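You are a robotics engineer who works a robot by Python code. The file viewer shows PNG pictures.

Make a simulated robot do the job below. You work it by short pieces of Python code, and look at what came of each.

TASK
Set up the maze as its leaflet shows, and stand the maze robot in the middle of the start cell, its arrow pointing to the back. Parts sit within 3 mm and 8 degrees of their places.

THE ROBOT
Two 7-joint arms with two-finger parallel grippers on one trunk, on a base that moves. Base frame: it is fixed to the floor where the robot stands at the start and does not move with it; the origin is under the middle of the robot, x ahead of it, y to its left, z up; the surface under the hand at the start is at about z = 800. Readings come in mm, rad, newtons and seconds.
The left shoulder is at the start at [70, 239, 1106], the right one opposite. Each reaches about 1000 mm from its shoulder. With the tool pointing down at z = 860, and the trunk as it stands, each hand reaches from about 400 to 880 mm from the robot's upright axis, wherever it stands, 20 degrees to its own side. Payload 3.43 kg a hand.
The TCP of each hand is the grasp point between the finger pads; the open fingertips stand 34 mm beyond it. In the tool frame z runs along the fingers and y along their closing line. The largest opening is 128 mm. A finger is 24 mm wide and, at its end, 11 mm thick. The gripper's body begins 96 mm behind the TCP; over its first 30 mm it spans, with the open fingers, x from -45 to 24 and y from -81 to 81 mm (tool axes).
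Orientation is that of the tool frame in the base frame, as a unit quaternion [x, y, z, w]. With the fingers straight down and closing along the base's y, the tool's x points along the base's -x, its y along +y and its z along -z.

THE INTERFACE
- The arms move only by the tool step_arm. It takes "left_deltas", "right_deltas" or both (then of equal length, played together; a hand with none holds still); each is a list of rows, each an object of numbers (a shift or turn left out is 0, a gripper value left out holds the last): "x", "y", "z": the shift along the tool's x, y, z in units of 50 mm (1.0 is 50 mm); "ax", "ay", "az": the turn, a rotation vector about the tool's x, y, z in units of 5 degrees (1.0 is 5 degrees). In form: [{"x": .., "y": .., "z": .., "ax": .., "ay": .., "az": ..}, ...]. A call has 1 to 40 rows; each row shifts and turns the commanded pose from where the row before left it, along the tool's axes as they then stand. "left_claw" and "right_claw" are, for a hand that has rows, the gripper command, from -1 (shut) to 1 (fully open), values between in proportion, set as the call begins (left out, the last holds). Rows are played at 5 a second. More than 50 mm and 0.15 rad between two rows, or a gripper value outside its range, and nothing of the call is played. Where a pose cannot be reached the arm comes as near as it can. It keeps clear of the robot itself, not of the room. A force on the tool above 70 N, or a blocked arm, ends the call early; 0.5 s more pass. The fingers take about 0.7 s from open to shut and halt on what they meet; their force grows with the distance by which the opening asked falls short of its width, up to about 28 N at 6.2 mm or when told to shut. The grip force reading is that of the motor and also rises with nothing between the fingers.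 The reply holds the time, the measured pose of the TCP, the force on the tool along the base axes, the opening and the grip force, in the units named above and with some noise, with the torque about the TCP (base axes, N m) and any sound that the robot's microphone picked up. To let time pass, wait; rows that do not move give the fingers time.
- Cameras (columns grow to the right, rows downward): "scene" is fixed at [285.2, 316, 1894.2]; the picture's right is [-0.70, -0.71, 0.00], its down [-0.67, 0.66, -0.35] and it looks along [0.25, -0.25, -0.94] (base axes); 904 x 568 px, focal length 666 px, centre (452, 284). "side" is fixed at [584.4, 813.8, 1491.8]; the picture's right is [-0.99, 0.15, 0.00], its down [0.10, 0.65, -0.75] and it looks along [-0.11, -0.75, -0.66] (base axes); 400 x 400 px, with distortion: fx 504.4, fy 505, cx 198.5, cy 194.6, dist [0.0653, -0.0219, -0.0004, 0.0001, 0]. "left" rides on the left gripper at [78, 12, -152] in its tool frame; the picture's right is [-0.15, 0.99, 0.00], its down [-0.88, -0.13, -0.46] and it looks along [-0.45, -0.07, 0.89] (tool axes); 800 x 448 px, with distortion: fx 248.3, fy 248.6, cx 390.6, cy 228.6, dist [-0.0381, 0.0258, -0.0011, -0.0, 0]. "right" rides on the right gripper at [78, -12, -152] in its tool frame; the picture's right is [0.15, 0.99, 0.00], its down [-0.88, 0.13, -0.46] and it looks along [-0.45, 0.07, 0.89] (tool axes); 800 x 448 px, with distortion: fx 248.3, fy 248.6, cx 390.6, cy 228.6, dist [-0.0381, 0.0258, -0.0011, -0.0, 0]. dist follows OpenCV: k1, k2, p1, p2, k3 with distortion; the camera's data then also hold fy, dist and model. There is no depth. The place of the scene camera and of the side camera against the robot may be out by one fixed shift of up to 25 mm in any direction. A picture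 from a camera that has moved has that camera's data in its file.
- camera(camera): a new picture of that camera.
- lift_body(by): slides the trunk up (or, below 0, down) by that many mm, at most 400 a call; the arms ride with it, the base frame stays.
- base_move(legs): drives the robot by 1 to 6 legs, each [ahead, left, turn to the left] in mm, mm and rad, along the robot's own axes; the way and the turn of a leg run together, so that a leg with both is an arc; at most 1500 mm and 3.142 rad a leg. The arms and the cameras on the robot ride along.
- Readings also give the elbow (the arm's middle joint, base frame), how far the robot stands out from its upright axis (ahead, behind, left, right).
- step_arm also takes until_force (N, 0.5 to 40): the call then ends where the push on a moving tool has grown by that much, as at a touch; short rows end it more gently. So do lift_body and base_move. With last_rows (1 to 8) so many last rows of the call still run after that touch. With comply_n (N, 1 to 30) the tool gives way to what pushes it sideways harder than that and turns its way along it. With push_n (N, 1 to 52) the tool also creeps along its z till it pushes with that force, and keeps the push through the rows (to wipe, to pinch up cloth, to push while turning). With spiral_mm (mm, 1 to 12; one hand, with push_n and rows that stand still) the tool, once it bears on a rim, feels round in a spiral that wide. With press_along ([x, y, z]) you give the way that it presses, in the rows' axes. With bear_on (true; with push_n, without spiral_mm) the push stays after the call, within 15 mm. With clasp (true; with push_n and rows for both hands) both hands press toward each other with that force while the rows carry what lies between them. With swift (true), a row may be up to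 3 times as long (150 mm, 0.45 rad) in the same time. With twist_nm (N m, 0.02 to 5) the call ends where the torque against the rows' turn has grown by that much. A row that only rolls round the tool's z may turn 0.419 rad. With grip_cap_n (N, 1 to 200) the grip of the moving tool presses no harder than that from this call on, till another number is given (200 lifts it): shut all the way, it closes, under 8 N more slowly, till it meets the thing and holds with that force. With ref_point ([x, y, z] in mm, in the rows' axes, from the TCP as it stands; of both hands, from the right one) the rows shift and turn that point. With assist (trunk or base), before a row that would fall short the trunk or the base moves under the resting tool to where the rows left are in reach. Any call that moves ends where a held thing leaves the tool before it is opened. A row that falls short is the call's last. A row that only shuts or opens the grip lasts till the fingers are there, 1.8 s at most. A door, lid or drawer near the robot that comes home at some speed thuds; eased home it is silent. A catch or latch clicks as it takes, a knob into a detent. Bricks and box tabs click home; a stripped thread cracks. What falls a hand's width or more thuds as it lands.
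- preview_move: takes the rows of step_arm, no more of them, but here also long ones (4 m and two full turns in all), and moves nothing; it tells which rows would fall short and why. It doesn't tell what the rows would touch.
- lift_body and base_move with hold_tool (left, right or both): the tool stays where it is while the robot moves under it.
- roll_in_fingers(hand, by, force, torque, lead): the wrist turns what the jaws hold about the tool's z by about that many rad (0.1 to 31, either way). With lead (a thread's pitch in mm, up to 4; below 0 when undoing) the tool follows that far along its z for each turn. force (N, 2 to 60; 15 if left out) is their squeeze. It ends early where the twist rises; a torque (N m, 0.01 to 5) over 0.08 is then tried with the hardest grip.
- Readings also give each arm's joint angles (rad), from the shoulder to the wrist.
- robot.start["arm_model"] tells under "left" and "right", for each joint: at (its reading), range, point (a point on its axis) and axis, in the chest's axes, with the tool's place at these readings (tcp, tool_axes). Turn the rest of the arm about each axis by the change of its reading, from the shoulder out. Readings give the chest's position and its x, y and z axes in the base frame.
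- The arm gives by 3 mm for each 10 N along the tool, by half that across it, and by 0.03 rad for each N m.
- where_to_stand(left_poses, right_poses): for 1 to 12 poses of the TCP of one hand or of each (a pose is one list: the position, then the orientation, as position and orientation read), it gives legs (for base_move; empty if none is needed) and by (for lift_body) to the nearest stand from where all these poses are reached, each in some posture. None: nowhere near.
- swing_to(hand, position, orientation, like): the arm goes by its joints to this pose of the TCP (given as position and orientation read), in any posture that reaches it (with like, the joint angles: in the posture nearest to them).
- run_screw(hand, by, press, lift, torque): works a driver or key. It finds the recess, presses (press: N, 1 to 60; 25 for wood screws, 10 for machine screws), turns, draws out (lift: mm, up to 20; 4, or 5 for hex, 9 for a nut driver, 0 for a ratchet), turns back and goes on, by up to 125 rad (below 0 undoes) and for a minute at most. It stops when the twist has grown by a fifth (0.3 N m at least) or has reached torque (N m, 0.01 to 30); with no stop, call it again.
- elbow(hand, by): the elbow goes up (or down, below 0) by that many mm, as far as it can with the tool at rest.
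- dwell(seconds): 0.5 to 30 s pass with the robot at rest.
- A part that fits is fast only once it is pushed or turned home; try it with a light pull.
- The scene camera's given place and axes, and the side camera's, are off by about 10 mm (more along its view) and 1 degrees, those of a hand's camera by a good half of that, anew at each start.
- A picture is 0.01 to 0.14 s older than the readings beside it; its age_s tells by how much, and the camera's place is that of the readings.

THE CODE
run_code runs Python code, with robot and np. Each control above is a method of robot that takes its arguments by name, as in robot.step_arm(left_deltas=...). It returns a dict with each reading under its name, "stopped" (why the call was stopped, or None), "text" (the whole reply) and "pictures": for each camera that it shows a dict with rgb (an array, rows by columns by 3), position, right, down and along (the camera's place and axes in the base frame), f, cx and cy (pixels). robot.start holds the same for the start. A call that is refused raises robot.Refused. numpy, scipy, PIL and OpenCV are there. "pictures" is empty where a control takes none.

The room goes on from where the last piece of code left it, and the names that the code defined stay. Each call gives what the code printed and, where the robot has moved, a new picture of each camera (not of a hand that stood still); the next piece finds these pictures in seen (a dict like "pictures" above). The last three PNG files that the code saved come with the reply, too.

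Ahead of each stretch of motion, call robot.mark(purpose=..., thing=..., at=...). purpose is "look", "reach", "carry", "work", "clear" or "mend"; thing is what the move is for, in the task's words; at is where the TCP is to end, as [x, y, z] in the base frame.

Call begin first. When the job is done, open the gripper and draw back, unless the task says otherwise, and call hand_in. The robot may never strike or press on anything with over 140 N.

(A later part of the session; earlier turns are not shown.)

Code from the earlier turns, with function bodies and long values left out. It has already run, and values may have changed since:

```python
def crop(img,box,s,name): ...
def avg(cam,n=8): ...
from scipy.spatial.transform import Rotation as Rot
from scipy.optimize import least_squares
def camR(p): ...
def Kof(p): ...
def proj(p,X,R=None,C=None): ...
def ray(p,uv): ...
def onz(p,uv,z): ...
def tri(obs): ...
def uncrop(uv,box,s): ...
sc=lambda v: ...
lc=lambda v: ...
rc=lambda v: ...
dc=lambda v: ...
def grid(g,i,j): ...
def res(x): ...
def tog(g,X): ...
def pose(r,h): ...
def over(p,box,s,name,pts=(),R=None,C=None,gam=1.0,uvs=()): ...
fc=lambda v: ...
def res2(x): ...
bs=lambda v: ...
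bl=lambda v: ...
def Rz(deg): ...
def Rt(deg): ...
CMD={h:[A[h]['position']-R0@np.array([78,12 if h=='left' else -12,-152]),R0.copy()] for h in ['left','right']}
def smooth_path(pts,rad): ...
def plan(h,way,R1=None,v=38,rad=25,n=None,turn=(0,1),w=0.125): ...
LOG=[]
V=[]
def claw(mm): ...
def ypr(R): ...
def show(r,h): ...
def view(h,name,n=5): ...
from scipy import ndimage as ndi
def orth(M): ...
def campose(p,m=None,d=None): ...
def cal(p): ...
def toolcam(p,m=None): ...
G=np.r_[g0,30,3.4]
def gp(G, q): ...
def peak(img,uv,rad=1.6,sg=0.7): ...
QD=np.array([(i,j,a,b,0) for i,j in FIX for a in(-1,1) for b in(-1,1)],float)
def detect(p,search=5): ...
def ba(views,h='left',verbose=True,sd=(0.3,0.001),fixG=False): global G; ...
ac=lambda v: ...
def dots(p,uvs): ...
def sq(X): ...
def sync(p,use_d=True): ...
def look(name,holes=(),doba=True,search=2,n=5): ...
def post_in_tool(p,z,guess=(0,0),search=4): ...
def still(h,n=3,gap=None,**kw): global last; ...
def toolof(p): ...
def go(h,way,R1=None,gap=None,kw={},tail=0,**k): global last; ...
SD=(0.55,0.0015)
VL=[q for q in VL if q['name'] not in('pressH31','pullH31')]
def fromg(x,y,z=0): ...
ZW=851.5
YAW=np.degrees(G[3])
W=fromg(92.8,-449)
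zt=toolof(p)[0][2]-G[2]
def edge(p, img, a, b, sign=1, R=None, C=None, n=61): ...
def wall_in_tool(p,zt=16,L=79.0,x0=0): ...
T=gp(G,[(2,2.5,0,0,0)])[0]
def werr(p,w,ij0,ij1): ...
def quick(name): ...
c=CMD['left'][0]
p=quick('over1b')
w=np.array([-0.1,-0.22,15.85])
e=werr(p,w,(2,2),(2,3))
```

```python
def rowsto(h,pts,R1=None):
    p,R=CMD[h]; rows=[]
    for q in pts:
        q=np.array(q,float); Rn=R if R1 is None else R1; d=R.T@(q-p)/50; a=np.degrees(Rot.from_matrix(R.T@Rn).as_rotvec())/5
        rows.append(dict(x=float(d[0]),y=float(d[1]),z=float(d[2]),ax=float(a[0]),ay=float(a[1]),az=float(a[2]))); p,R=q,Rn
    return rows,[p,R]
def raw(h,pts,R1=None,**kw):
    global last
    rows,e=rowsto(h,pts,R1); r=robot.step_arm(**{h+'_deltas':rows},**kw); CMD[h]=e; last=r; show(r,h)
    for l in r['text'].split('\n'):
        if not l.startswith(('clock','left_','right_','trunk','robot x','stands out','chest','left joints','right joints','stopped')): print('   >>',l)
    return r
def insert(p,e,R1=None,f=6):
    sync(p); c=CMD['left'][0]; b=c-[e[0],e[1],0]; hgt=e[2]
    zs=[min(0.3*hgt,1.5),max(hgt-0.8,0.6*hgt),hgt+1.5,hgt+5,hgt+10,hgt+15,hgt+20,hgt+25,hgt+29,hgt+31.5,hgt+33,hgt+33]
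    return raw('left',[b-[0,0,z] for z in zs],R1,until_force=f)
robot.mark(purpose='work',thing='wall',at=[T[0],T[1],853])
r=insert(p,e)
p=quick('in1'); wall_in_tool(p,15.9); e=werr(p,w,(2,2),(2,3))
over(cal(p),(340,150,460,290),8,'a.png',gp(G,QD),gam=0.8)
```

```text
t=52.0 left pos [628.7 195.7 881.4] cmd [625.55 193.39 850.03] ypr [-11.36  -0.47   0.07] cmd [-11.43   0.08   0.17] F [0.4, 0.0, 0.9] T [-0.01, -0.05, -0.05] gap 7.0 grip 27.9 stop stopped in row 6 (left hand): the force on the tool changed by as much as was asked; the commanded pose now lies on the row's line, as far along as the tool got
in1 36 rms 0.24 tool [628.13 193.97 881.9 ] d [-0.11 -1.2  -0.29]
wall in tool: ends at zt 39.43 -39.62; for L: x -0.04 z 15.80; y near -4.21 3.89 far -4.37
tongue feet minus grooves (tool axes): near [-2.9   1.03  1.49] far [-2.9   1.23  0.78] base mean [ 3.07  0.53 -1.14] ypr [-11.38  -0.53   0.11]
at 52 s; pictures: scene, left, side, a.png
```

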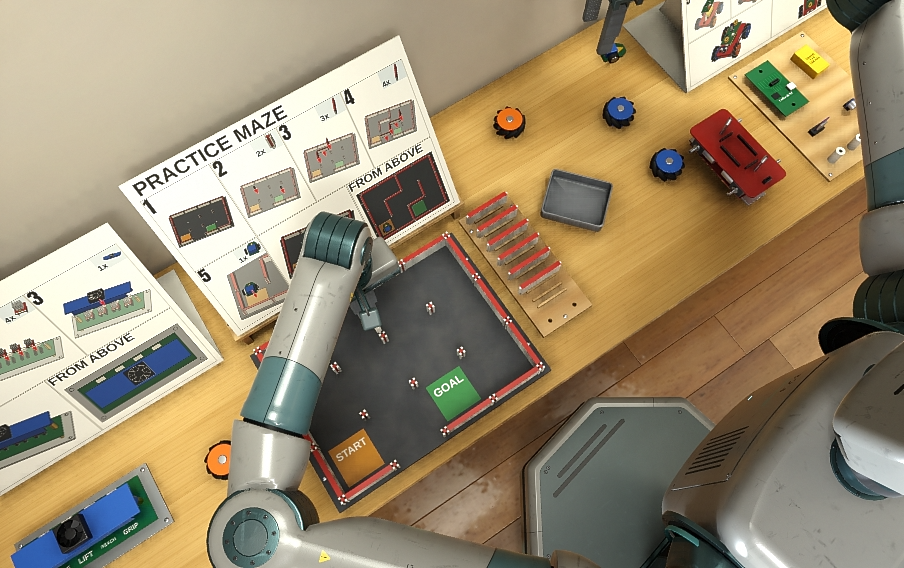

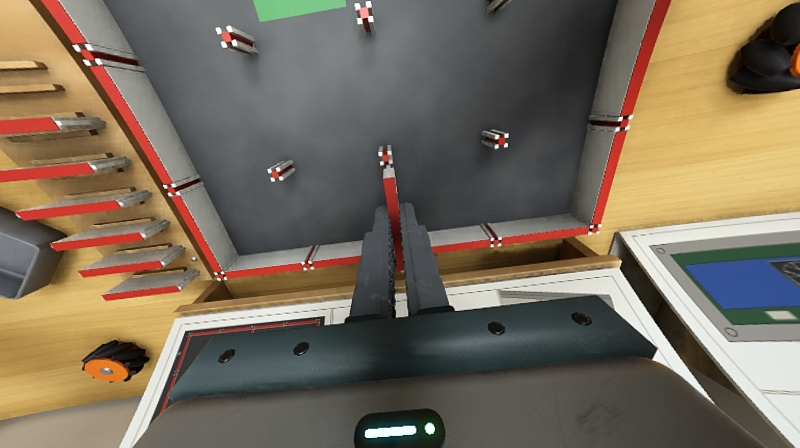

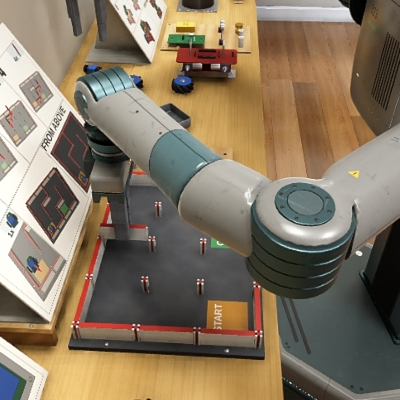

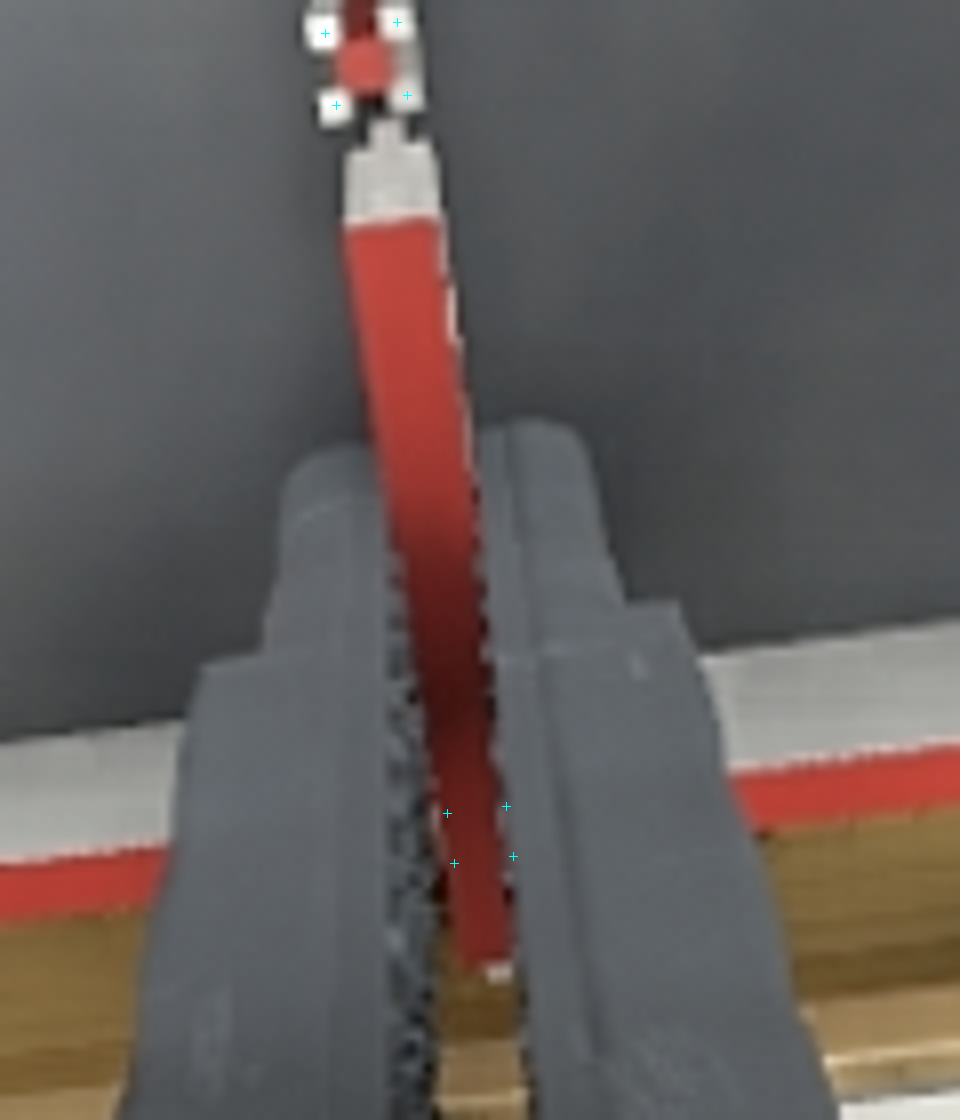

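```python
sync(p); c,Rc=CMD['left']; Ry=Rt(YAW); et=Ry.T@e
r=raw('left',[c+Ry@[0.3,-et[1],0],c+Ry@[1.3,-et[1],0],c+Ry@[2.2,-et[1],0],c+Ry@[2.8,-et[1],0],c+Ry@[2.8,-et[1],0],c+Ry@[2.8,-et[1],0]])
p=quick('in1b'); e=werr(p,w,(2,2),(2,3))
over(cal(p),(365,140,415,190),20,'a.png',gp(G,QD),gam=1)
for h,e_,r_ in LOG[-6:]: print(r_['left_joint angles'])
print(r['left_joint angles'],r['chest position'])
```

```text
t=53.2 left pos [625.1 191.4 881.1] cmd [625.16 193.42 881.9 ] ypr [-11.36  -0.16   0.44] cmd [-11.38  -0.53   0.11] F [1.3, 0.2, -1.4] T [-0.03, -0.09, 0.0] gap 7.0 grip 28.0 stop None
in1b 36 rms 0.40 tool [625.06 192.84 881.17] d [0.2  0.94 0.21]
tongue feet minus grooves (tool axes): near [ 0.38 -0.45  1.77] far [ 0.38 -0.32  1.96] base mean [-0.45 -0.3  -1.87] ypr [-11.44   0.04   0.49]
[1.518, 0.867, -1.536, 1.815, -1.607, 1.569, -2.396]
[1.511, 0.867, -1.538, 1.813, -1.613, 1.566, -2.396]
[1.607, 0.201, -1.581, 2.037, -1.546, 1.55, 0.063]
[1.571, 0.195, -1.613, 2.04, -1.597, 1.531, 0.072]
[1.564, 0.654, -1.497, 1.733, -1.569, 1.635, -2.264]
[1.559, 0.653, -1.501, 1.724, -1.576, 1.632, -2.269]
[1.553, 0.649, -1.503, 1.724, -1.585, 1.632, -2.265] [5.5, -0.8, 1104.6]
at 53 s; pictures: scene, left, side, a.png
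```

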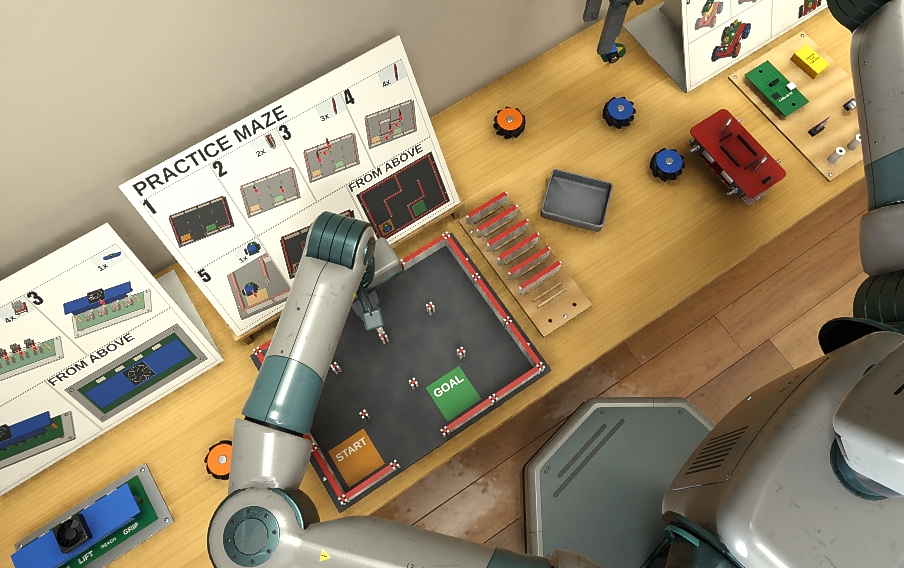

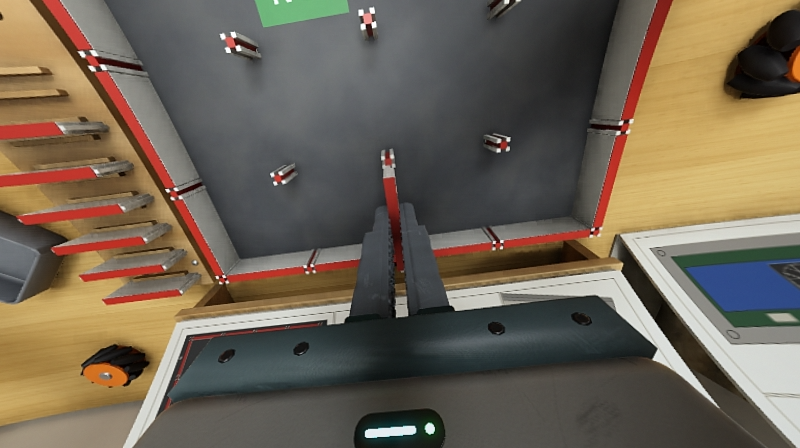

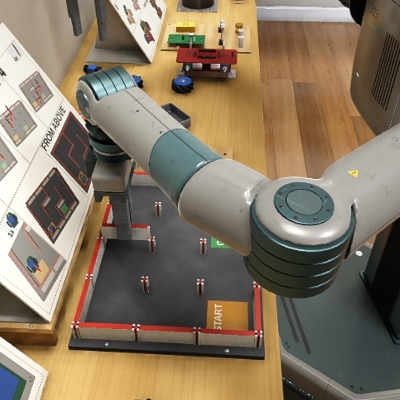

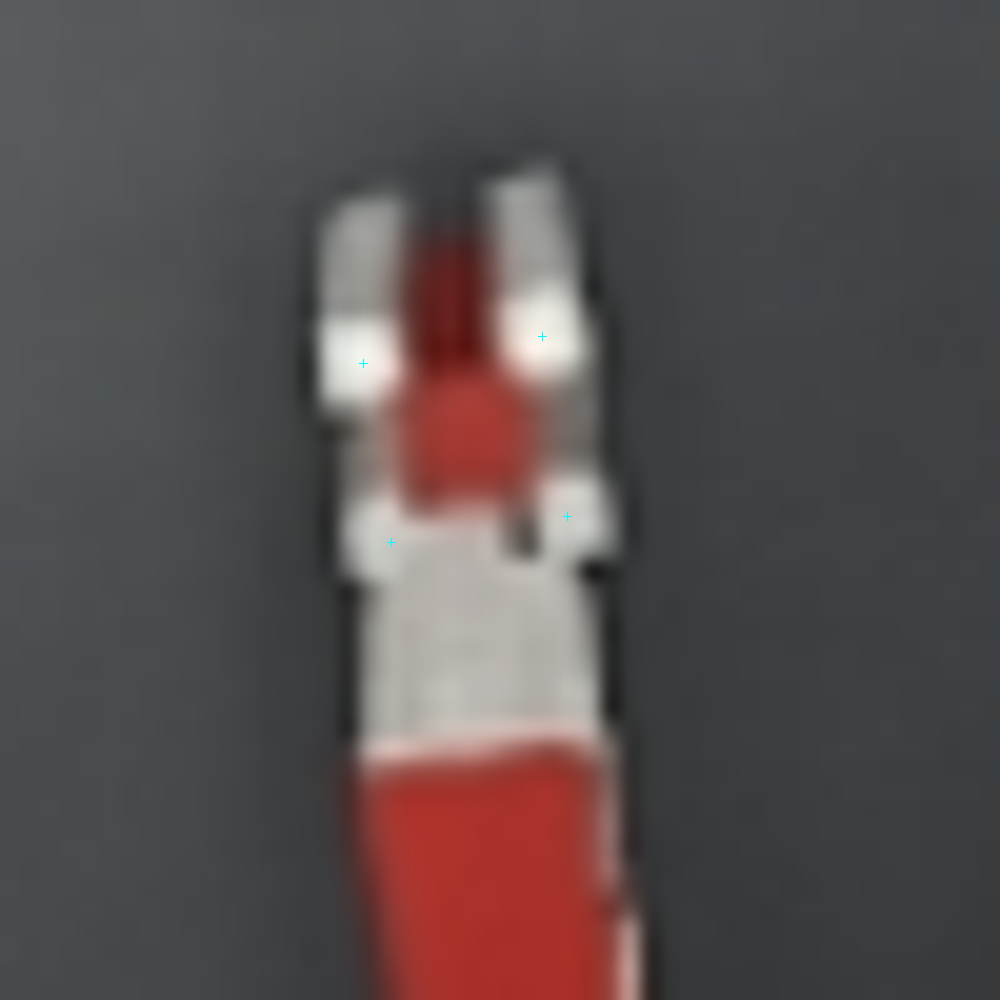

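```python
def seat(p,e,f=10,gain=0.7):
    sync(p); c=CMD['left'][0]; b=c-np.array([e[0],e[1],0])*gain; D=30.7+e[2]
    zs=[1.5,4]+list(np.arange(9,D-1,5))+[D,D+2,D+3.5,D+3.5]
    return raw('left',[b-[0,0,z] for z in zs],None,until_force=f)
r=seat(p,e)
p=quick('seat1'); wall_in_tool(p,15.9); e=werr(p,w,(2,2),(2,3))
over(cal(p),(340,150,460,290),8,'a.png',gp(G,QD),gam=0.8)
```

```text
t=55.4 left pos [626.4 192.7 851.7] cmd [625.38 193.05 848.83] ypr [-11.48  -0.06   0.57] cmd [-11.44   0.04   0.49] F [2.9, 1.7, 6.1] T [0.02, 0.07, -0.07] gap 7.0 grip 27.9 stop None
seat1 28 rms 0.18 tool [625.07 192.78 852.28] d [-1.1   0.06 -0.19]
wall in tool: ends at zt 39.50 -39.63; for L: x 0.07 z 15.62; y near -4.19 3.92 far -4.24
tongue feet minus grooves (tool axes): near [ 0.32 -0.43 30.69] far [ 0.32 -0.37 30.81] base mean [ -0.39  -0.33 -30.75] ypr [-11.48  -0.02   0.52]
at 55 s; pictures: scene, left, side, a.png
```

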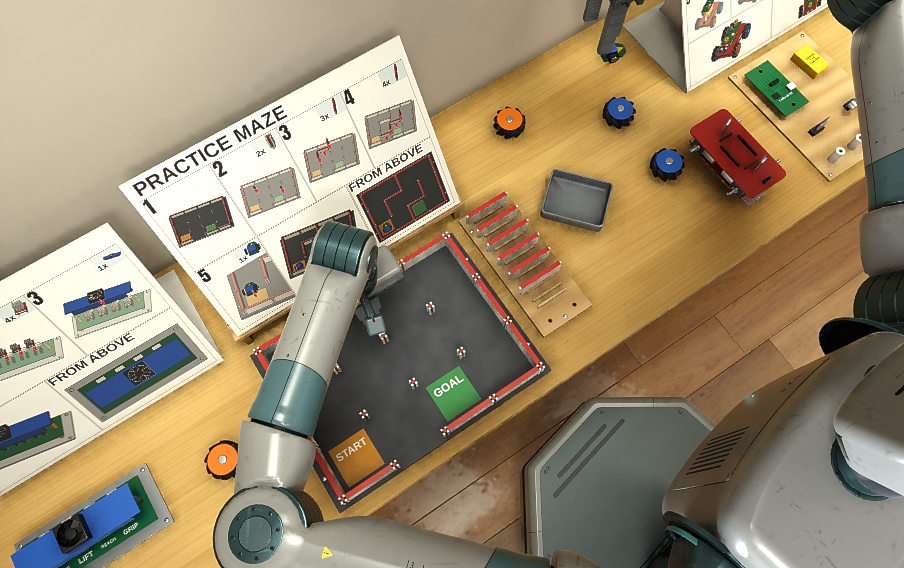

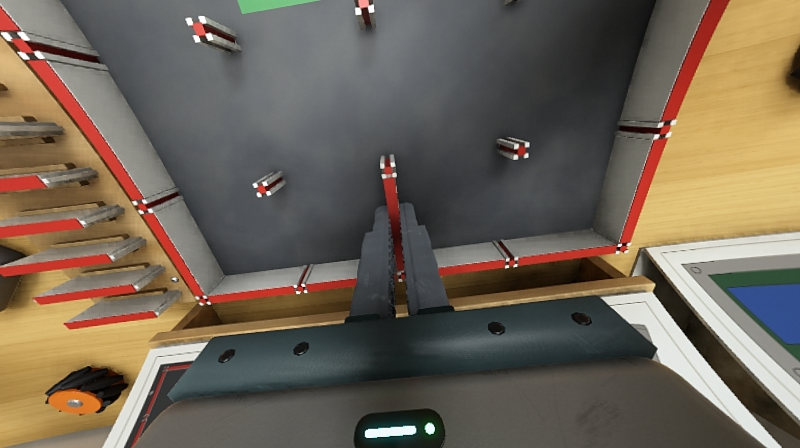

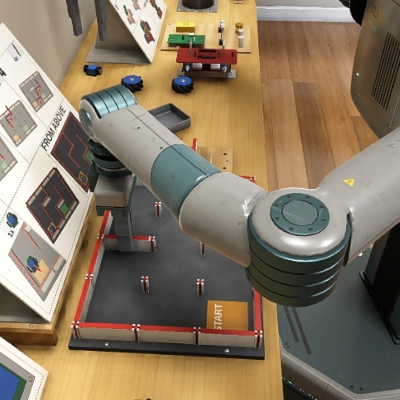

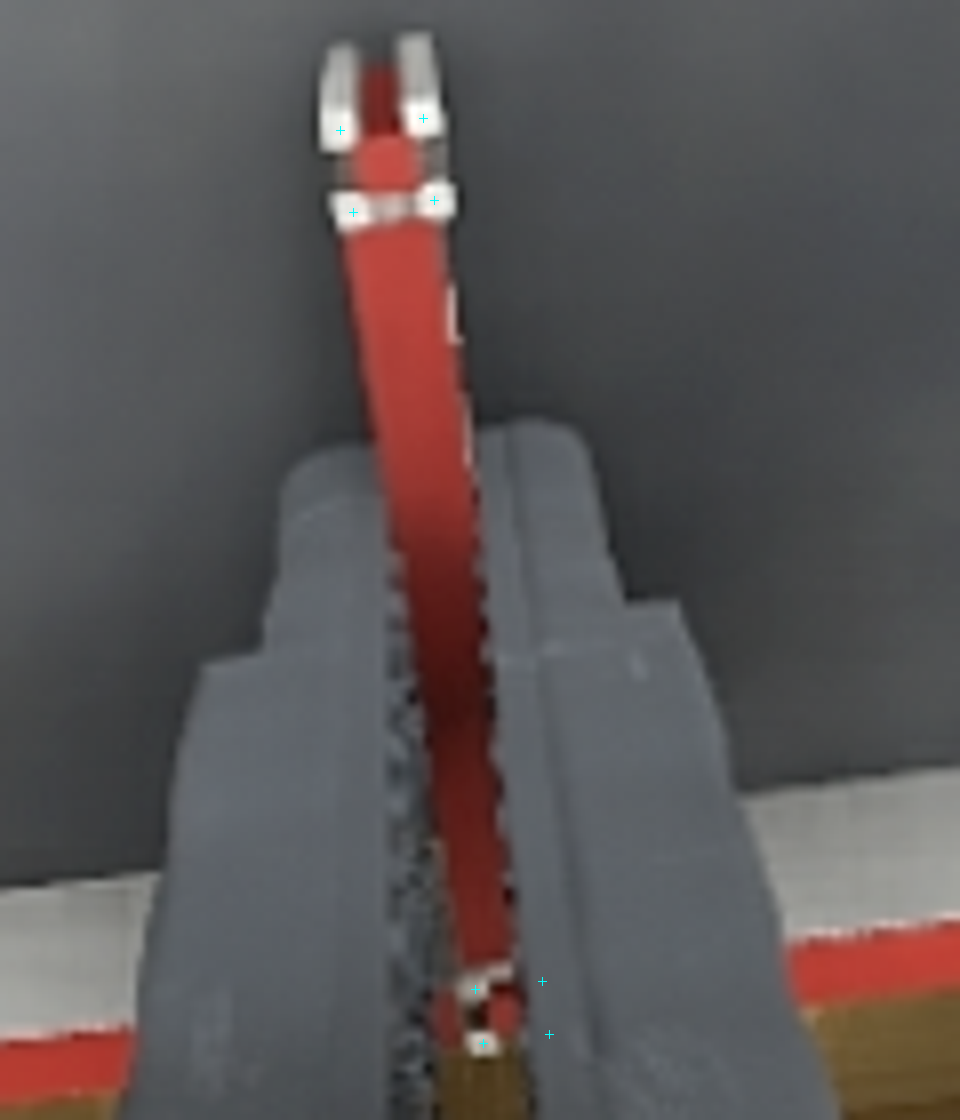

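```python
def loose(p,ij):
    q=cal(p); u=proj(q,gp(G,[ij+(a,b,0) for a in(-1,1) for b in(-1,1)]))
    try:
        c,y,a=sq([onz(q,v,G[2]) for v in dots(p,u)]); print('post',ij,'off',tog(G,c)-tog(G,gp(G,[ij+(0,0,0)])[0]),'turn %.1f'%(y-np.degrees(G[3])),'a %.2f'%a)
    except Exception as ex: print('post',ij,'not seen')
for q in V[-3:]: loose(q,(1,2)); loose(q,(3,1)); loose(q,(3,2))
def fetch(p,k,dy=0,zw=ZW):
    sync(p); c=CMD['left'][0]; CMD['left'][0]=c-[0,0,last['left_contact_force'][2]*0.4]
    robot.mark(purpose='clear',thing='wall',at=[c[0],c[1],905])
    still('left',1,gap=20)
    W=fromg(92.8+30.85*k,-449+dy)
    robot.mark(purpose='reach',thing='wall',at=[W[0],W[1],zw])
    go('left',[[c[0],c[1],912],[W[0],W[1],912],[W[0],W[1],ZW+28]],Rt(YAW+90),v=36,rad=22,tail=0,turn=(0.14,0.9))
    q=quick('overW%d'%k); sync(q); c=CMD['left'][0]; print('off',tog(G,c)-tog(G,W))
    assert np.linalg.norm((c-W)[:2])<6
    T=c+(W-c)*0.85
    go('left',[[T[0],T[1],zw]],Rt(YAW+90),v=14)
    r=still('left',3,gap=0); assert 5<r['left_finger_gap']<9
    q=view('left','gripW%d'%k); zt=toolof(q)[0][2]-G[2]; w=wall_in_tool(q,zt,x0=-dy)
    over(toolcam(q),(340,150,460,290),8,'b.png',[(w[0]+a,b,w[2]) for a in(-39.5,39.5) for b in(-4,4)],gam=0.8)
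    return q,w
p,w=fetch(p,1)
```

```text
post (1, 2) off [-0.16 -0.31  0.  ] turn 0.8 a 3.53
post (3, 1) not seen
post (3, 2) off [0.23 0.04 0.  ] turn 0.3 a 3.55
post (1, 2) off [-0.23 -0.03  0.  ] turn 0.6 a 3.51
post (3, 1) off [0.12 0.15 0.  ] turn 3.3 a 3.34
post (3, 2) off [-0.05 -0.08  0.  ] turn -0.1 a 3.55
post (1, 2) off [-0.22 -0.14  0.  ] turn 1.4 a 3.44
post (3, 1) not seen
post (3, 2) off [ 0.05 -0.03  0.  ] turn 0.9 a 3.43
t=56.4 left pos [626.8 193.  851.7] cmd [625.07 192.78 849.84] ypr [-11.36   0.07   0.47] cmd [-11.48  -0.02   0.52] F [0.2, -0.2, 0.8] T [0.02, -0.01, -0.02] gap 20.0 grip 0.0 stop None
t=60.7 left pos [473.5 -50.6 880.4] cmd [472.81 -50.4  879.5 ] ypr [78.39  0.11 -0.23] cmd [78.48  0.   -0.  ] F [-1.1, 1.0, 1.2] T [0.0, -0.01, 0.0] gap 20.0 grip 0.1 stop None
overW1 8 rms 0.11 tool [473.29 -50.58 879.84] d [ 0.01 -0.1   0.31]
off [ 0.51 -0.07 42.65]
t=61.8 left pos [472.8 -49.7 850.5] cmd [472.88 -50.43 851.5 ] ypr [78.8   0.18 -0.15] cmd [78.48  0.    0.  ] F [0.7, -0.6, 0.4] T [0.0, 0.01, -0.06] gap 20.0 grip 0.2 stop None
t=62.7 left pos [472.9 -49.8 850.5] cmd [472.88 -50.43 851.5 ] ypr [78.88  0.25 -0.06] cmd [78.48  0.    0.  ] F [-0.3, -0.7, 0.5] T [0.05, 0.0, -0.01] gap 7.0 grip 28.3 stop None
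wall in tool: ends at zt 40.43 -38.55; for L: x 0.91 z 13.59; y near -3.97 3.98 far -4.29
at 63 s; pictures: scene, left, side, b.png
```

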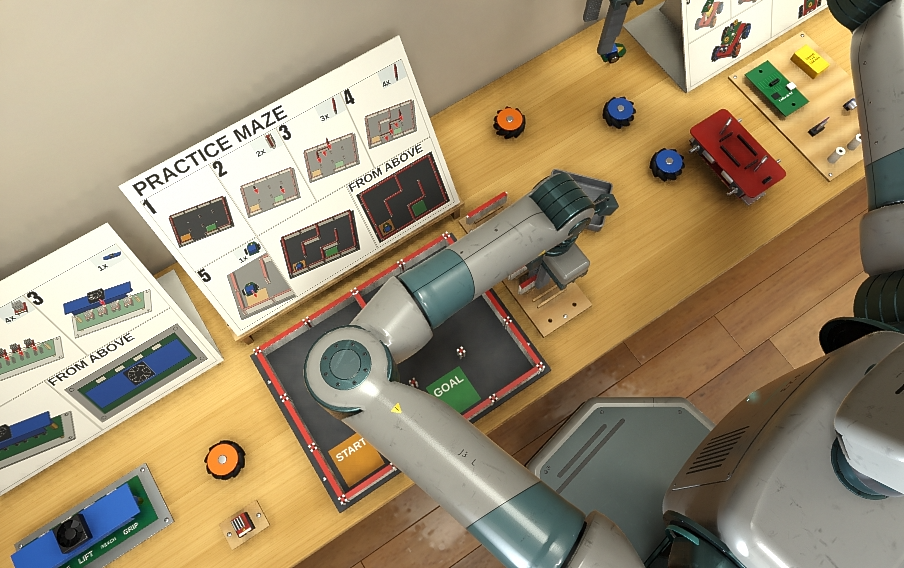

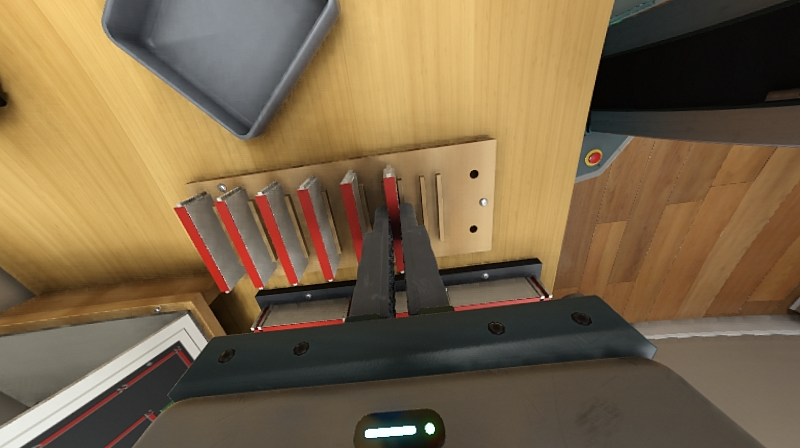

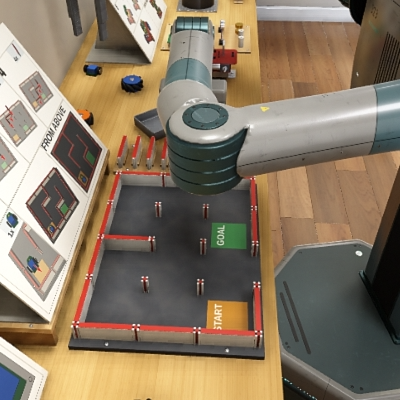

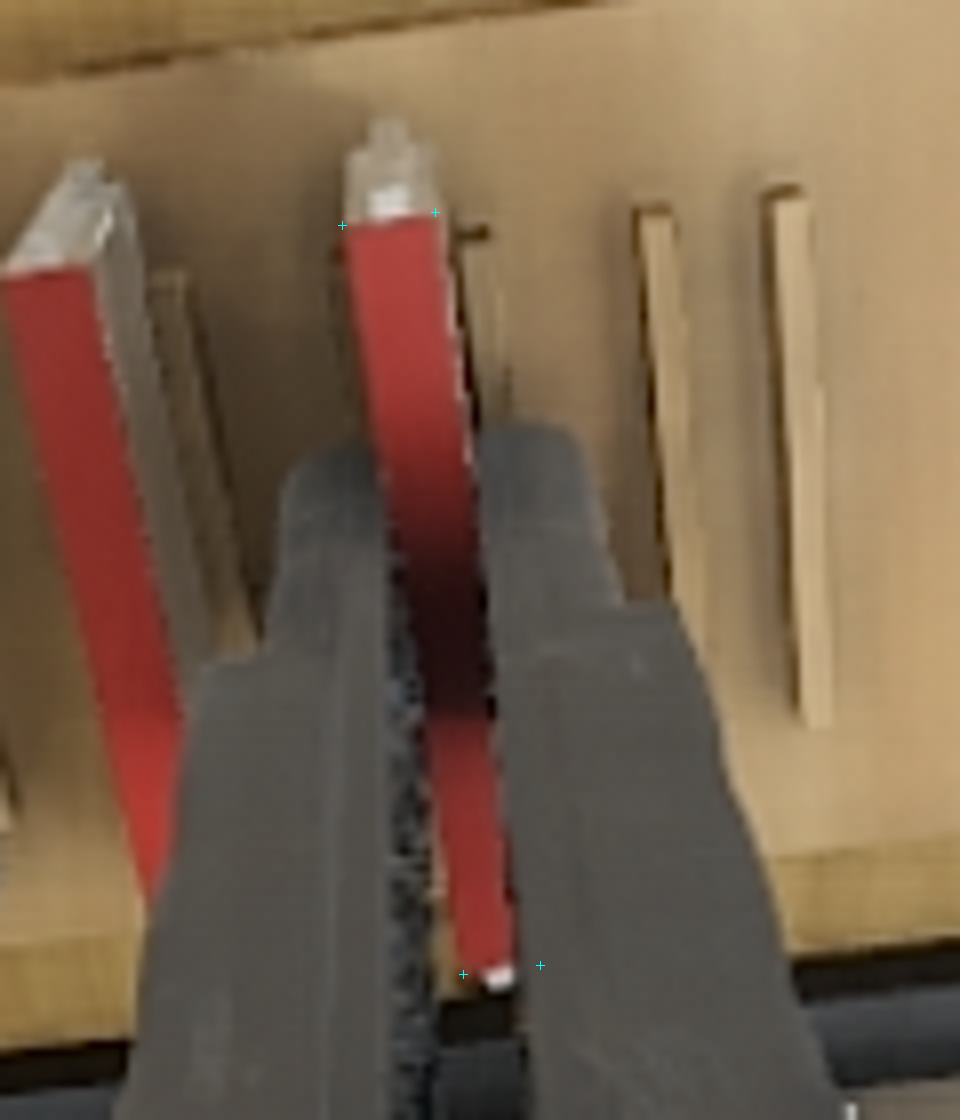

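```python
TILT=5
def Rty(yaw,tilt): return Rt(yaw)@Rot.from_euler('y',-tilt,degrees=True).as_matrix()
def actual(p):
    t,R=toolof(p); d=p.get('d',np.zeros(6)); return t+d[:3],Rot.from_rotvec(d[3:]).as_matrix()@R
def slot(ij0,ij1,yaw,s=1):
    global S
    m=gp(G,[ij0+(0,0,0),ij1+(0,0,0)]).mean(0); S=dict(m=m,yaw=yaw,R=Rt(yaw),s=s)
def feet(p,w):
    t,R=actual(p); s=S['s']
    e=[S['R'].T@(t+R@(w+[k*39.5,0,29.3])-S['m'])-[k*39.5,0,0] for k in(s,-s)]
    print('  lead foot',e[0],'trail foot',e[1],'rot',np.degrees(Rot.from_matrix(S['R'].T@R).as_rotvec()),'F tool',S['R'].T@np.array(last['left_contact_force'])); return e
def tcp_for(foot,R,w):
    s=S['s']; return S['m']+S['R']@(np.array(foot,float)+[s*39.5,0,0])-R@(w+[s*39.5,0,29.3])
def carry(p,w):
    sync(p); c=CMD['left'][0]; s=S['s']; R1=Rty(S['yaw'],s*TILT); T=tcp_for([-s*6,0,2.5],R1,w); E=tcp_for([0,0,30],S['R'],w)
    robot.mark(purpose='carry',thing='wall',at=list(E))
    go('left',[[c[0],c[1],916],[T[0],T[1],916],T],R1,v=32,rad=18,tail=2,turn=(0.17,0.88))
    q=quick('over'); wall_in_tool(q,w[2],x0=w[0]); e=feet(q,w); pic(q); return q,e
def pic(q): over(cal(q),(345,140,445,290),8,'a.png',gp(G,QD),gam=0.9)
w[1]=-0.18
slot((1,2),(2,2),YAW+90); p,e=carry(p,w)
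```

```text
t=66.6 left pos [588.8 249.8 881.1] cmd [590.92 249.29 880.94] ypr [78.68 -1.21  4.85] cmd [78.53 -1.    4.9 ] F [0.4, -0.1, 0.2] T [0.01, 0.02, -0.01] gap 7.0 grip 27.7 stop None
over 44 rms 0.36 tool [589.67 249.1  881.63] d [ 0.07 -0.72  0.08]
wall in tool: ends at zt 40.40 -38.56; for L: x 0.88 z 13.68; y near -4.11 3.91 far -4.08
  lead foot [-5.45  0.88  1.71] trail foot [-5.17  0.96 -4.97] rot [ 0.36 -4.85 -0.04] F tool [ 0.02 -0.41 -0.2 ]
at 67 s; pictures: scene, left, side, a.png
```

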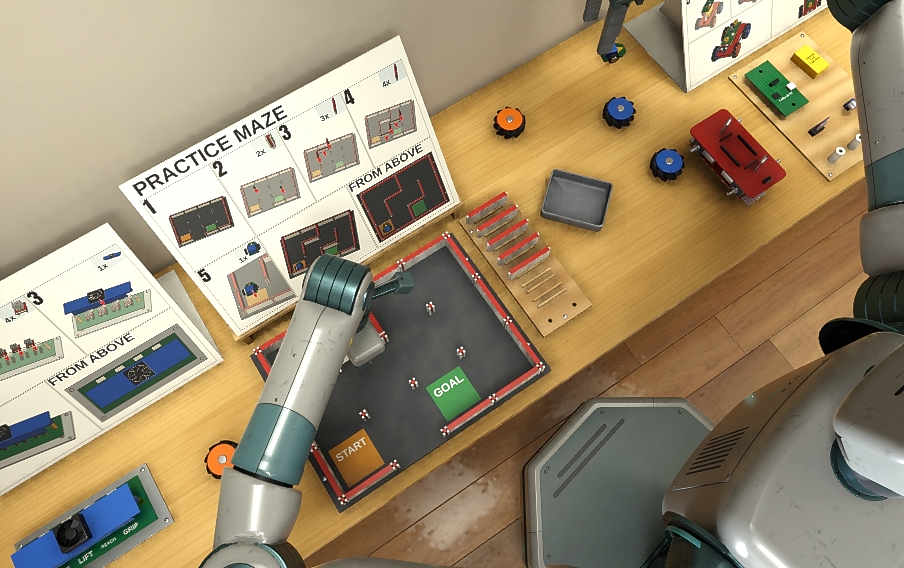

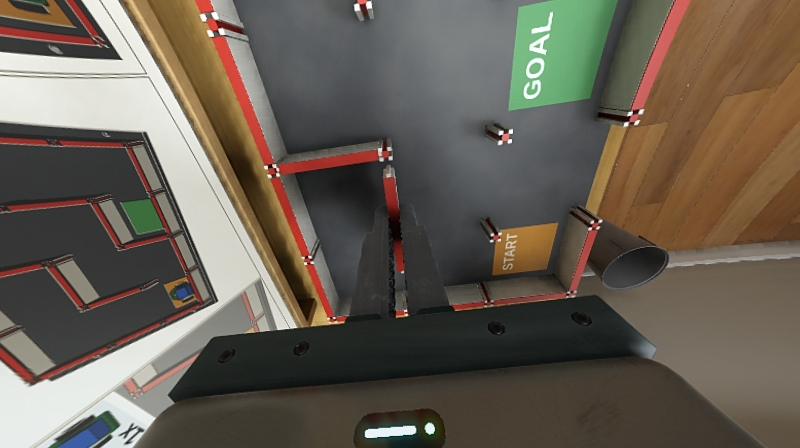

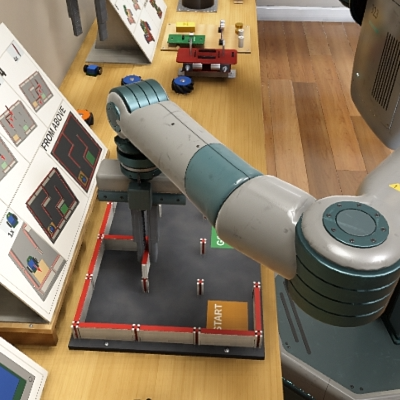

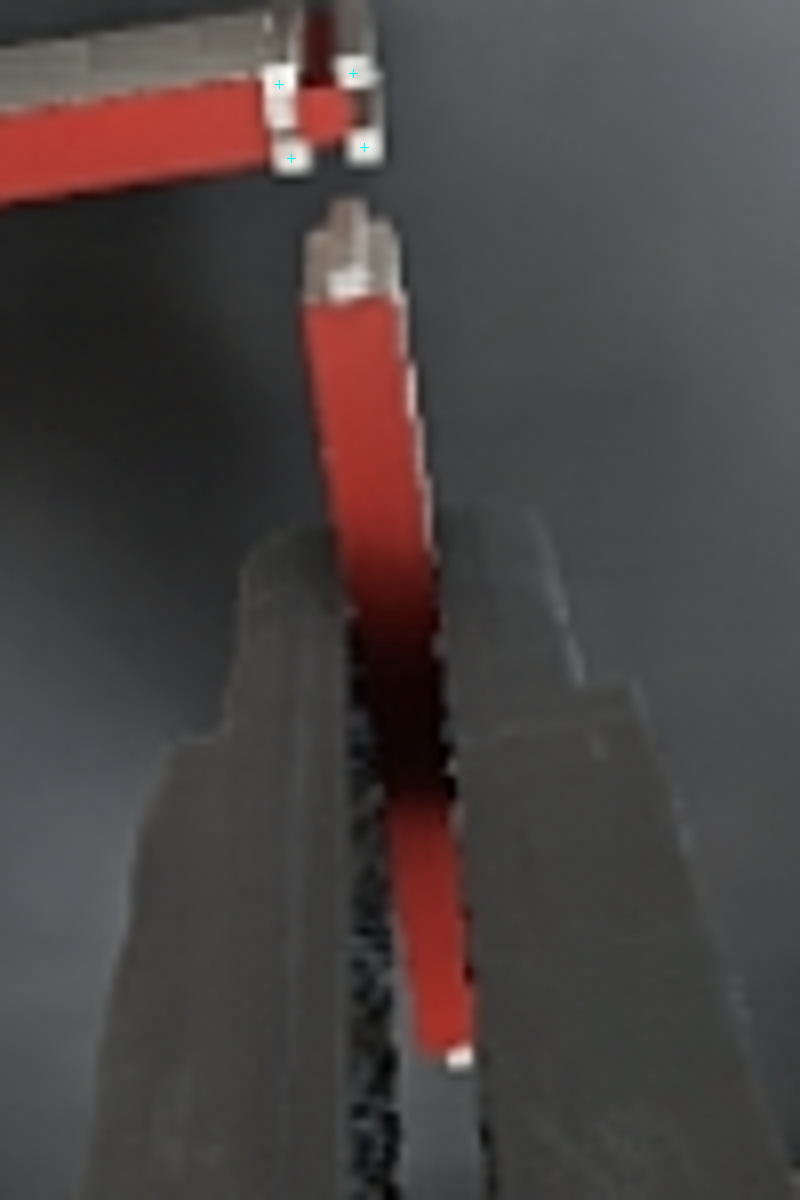

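```python
def engage(p,e,w,pre=1.0,dz=2.8):
    sync(p); c=CMD['left'][0]; s=S['s']; l=e[0]; dx=s*pre-l[0]; dy=-l[1]; z=dz-l[2]
    pts=[c+S['R']@np.array(v) for v in [(dx*0.15,dy*0.7,z*0.5),(dx*0.4,dy,z),(dx*0.7,dy,z),(dx,dy,z),(dx,dy,z)]]
    raw('left',pts); q=quick('eng'); e=feet(q,w); pic(q); return q,e
p,e=engage(p,e,w)
```

```text
t=67.6 left pos [589.5 247.  880.7] cmd [589.25 242.61 880.54] ypr [79.01 -1.45  4.91] cmd [78.57 -1.31  4.68] F [1.1, 3.4, 0.6] T [0.1, -0.04, 0.03] gap 7.0 grip 28.2 stop None
eng 36 rms 0.24 tool [590.86 244.96 881.16] d [ 0.92 -1.24  0.19]
  lead foot [-1.92 -1.23  2.41] trail foot [-1.59 -0.75 -4.76] rot [ 0.25 -5.21 -0.34] F tool [-3.55 -0.4  -0.6 ]
at 68 s; pictures: scene, left, side, a.png
```

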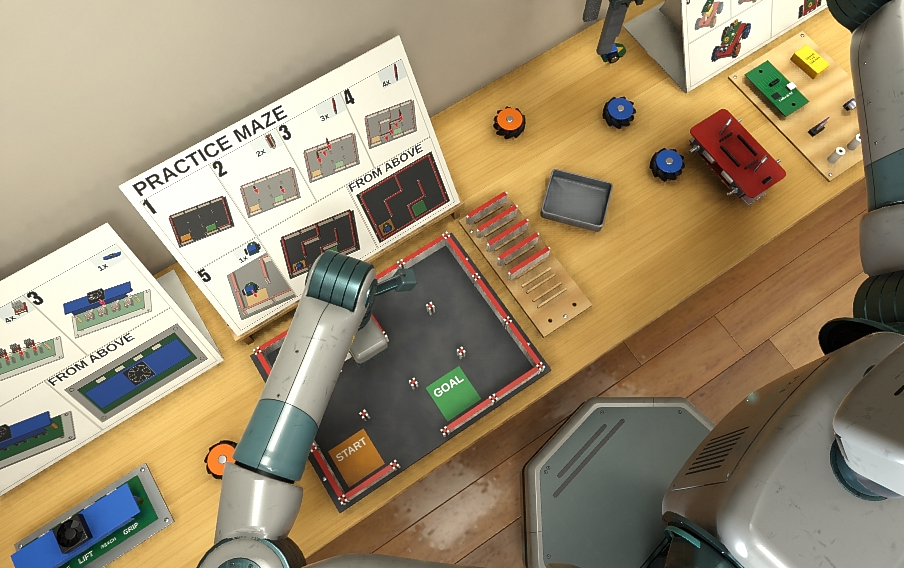

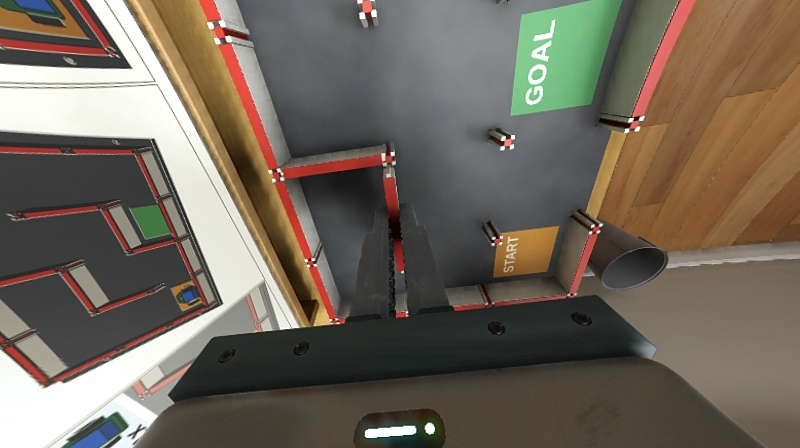

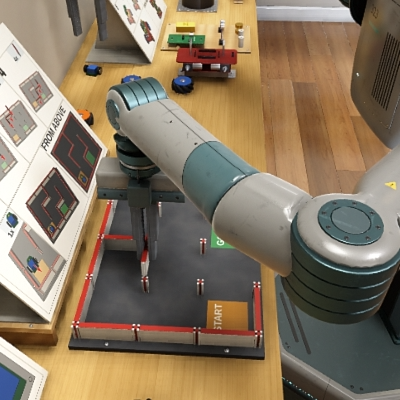

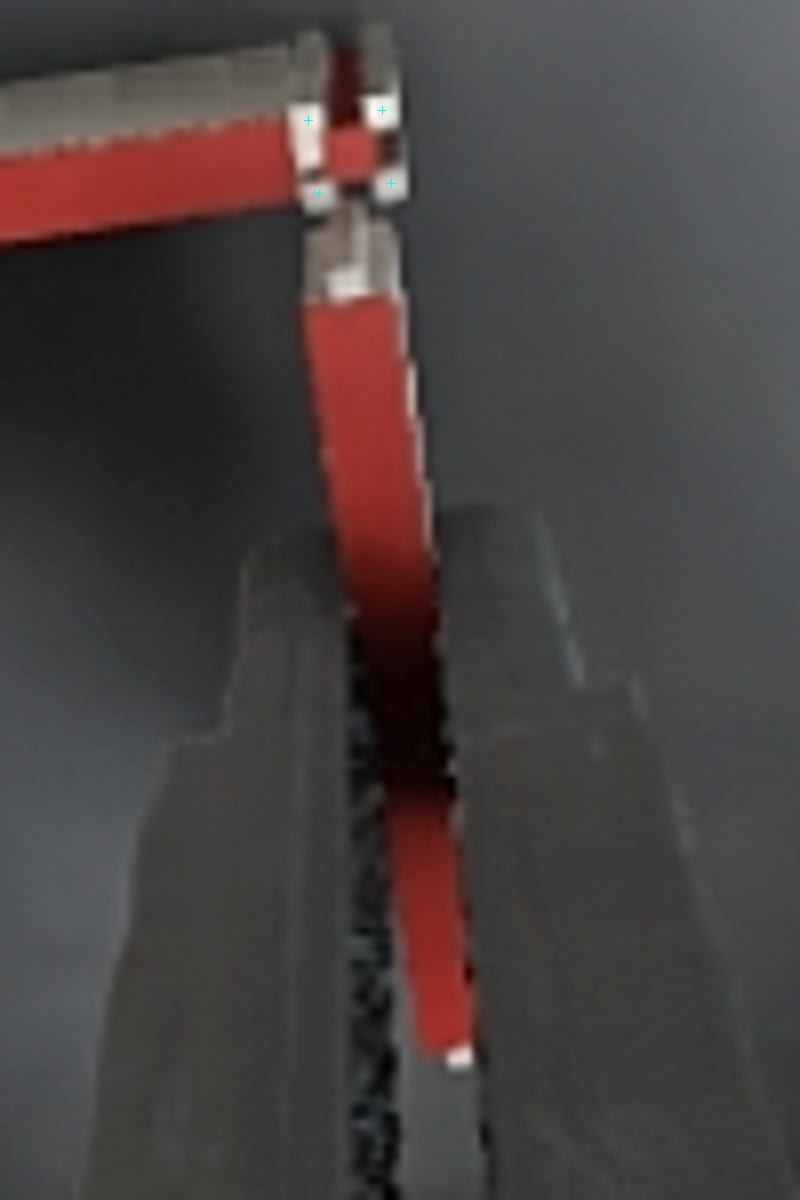

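```python
def nudge(p,w,v,rz=0):
    sync(p); c,Rc=CMD['left']; v=S['R']@np.array(v,float); R1=S['R']@Rot.from_euler('z',rz,degrees=True).as_matrix()@S['R'].T@Rc
    raw('left',[c+v*0.5,c+v,c+v],R1); q=quick('nudge'); e=feet(q,w); pic(q); return q,e
p,e=nudge(p,w,(0,1.3,0.3),0.25)
```

```text
t=68.3 left pos [589.4 247.  880.3] cmd [589.59 245.22 880.86] ypr [78.43 -1.24  5.01] cmd [78.63 -1.29  5.05] F [2.1, 5.1, 1.6] T [0.19, -0.08, 0.04] gap 7.0 grip 28.1 stop None
nudge 32 rms 0.25 tool [590.75 244.94 880.88] d [ 0.83 -1.22  0.33]
  lead foot [-1.85 -0.8   2.67] trail foot [-1.52 -0.72 -4.45] rot [ 0.08 -5.17 -0.05] F tool [-5.42 -1.04 -1.6 ]
at 68 s; pictures: scene, side, a.png
```

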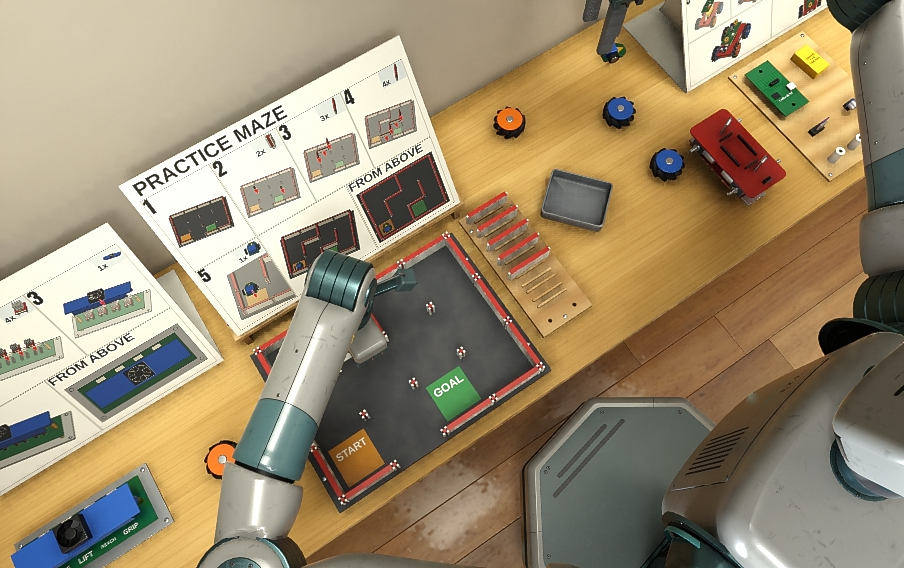

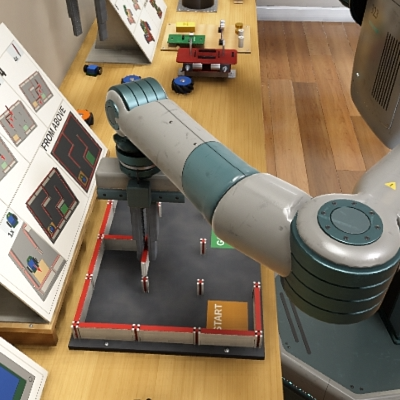

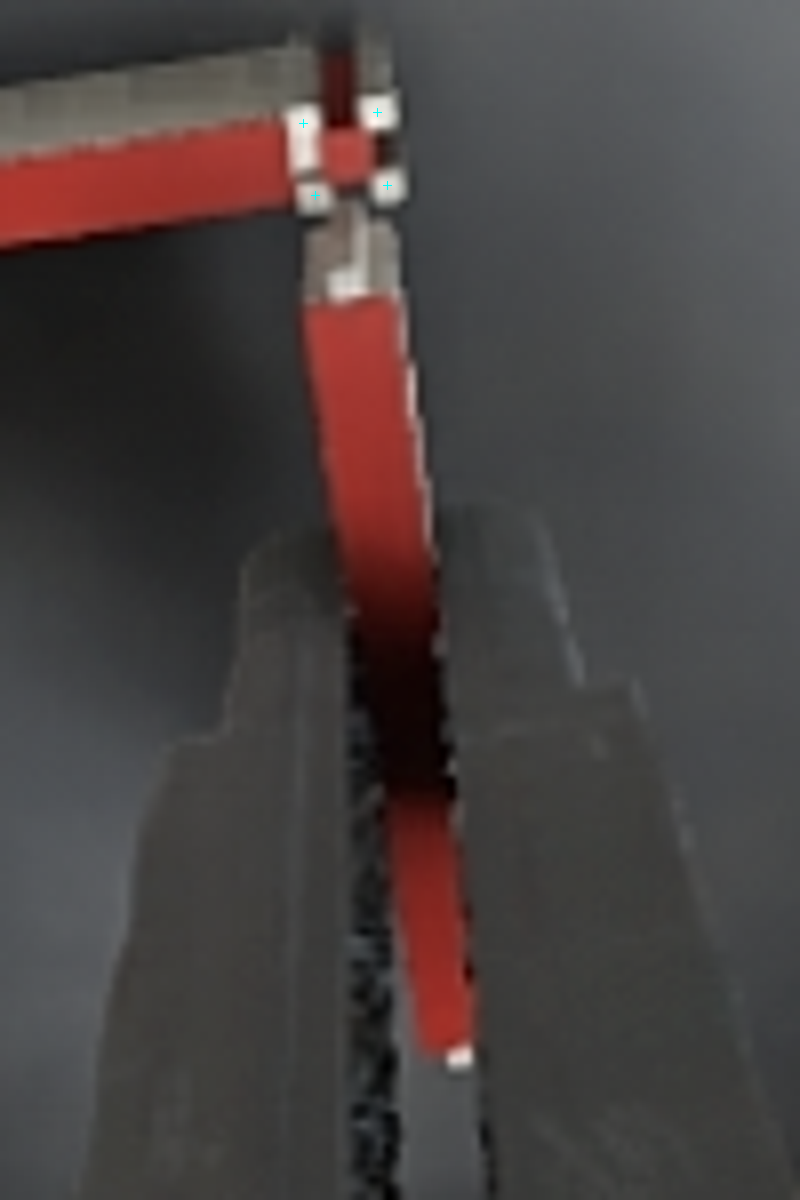

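```python
p,e=nudge(p,w,(0,1.1,0))
```

```text
t=69.0 left pos [589.5 243.4 881.4] cmd [589.67 245.16 880.88] ypr [78.68 -1.14  4.94] cmd [78.59 -1.11  5.05] F [2.1, 0.8, -1.4] T [0.13, -0.1, 0.07] gap 7.0 grip 28.1 stop None
nudge 32 rms 0.25 tool [589.23 243.01 880.43] d [ 0.26 -1.15 -0.78]
  lead foot [0.41 0.37 3.06] trail foot [ 0.72  0.35 -3.95] rot [ 0.06 -5.09  0.02] F tool [-1.2 -1.9  1.4]
at 69 s; pictures: scene, side, a.png
```

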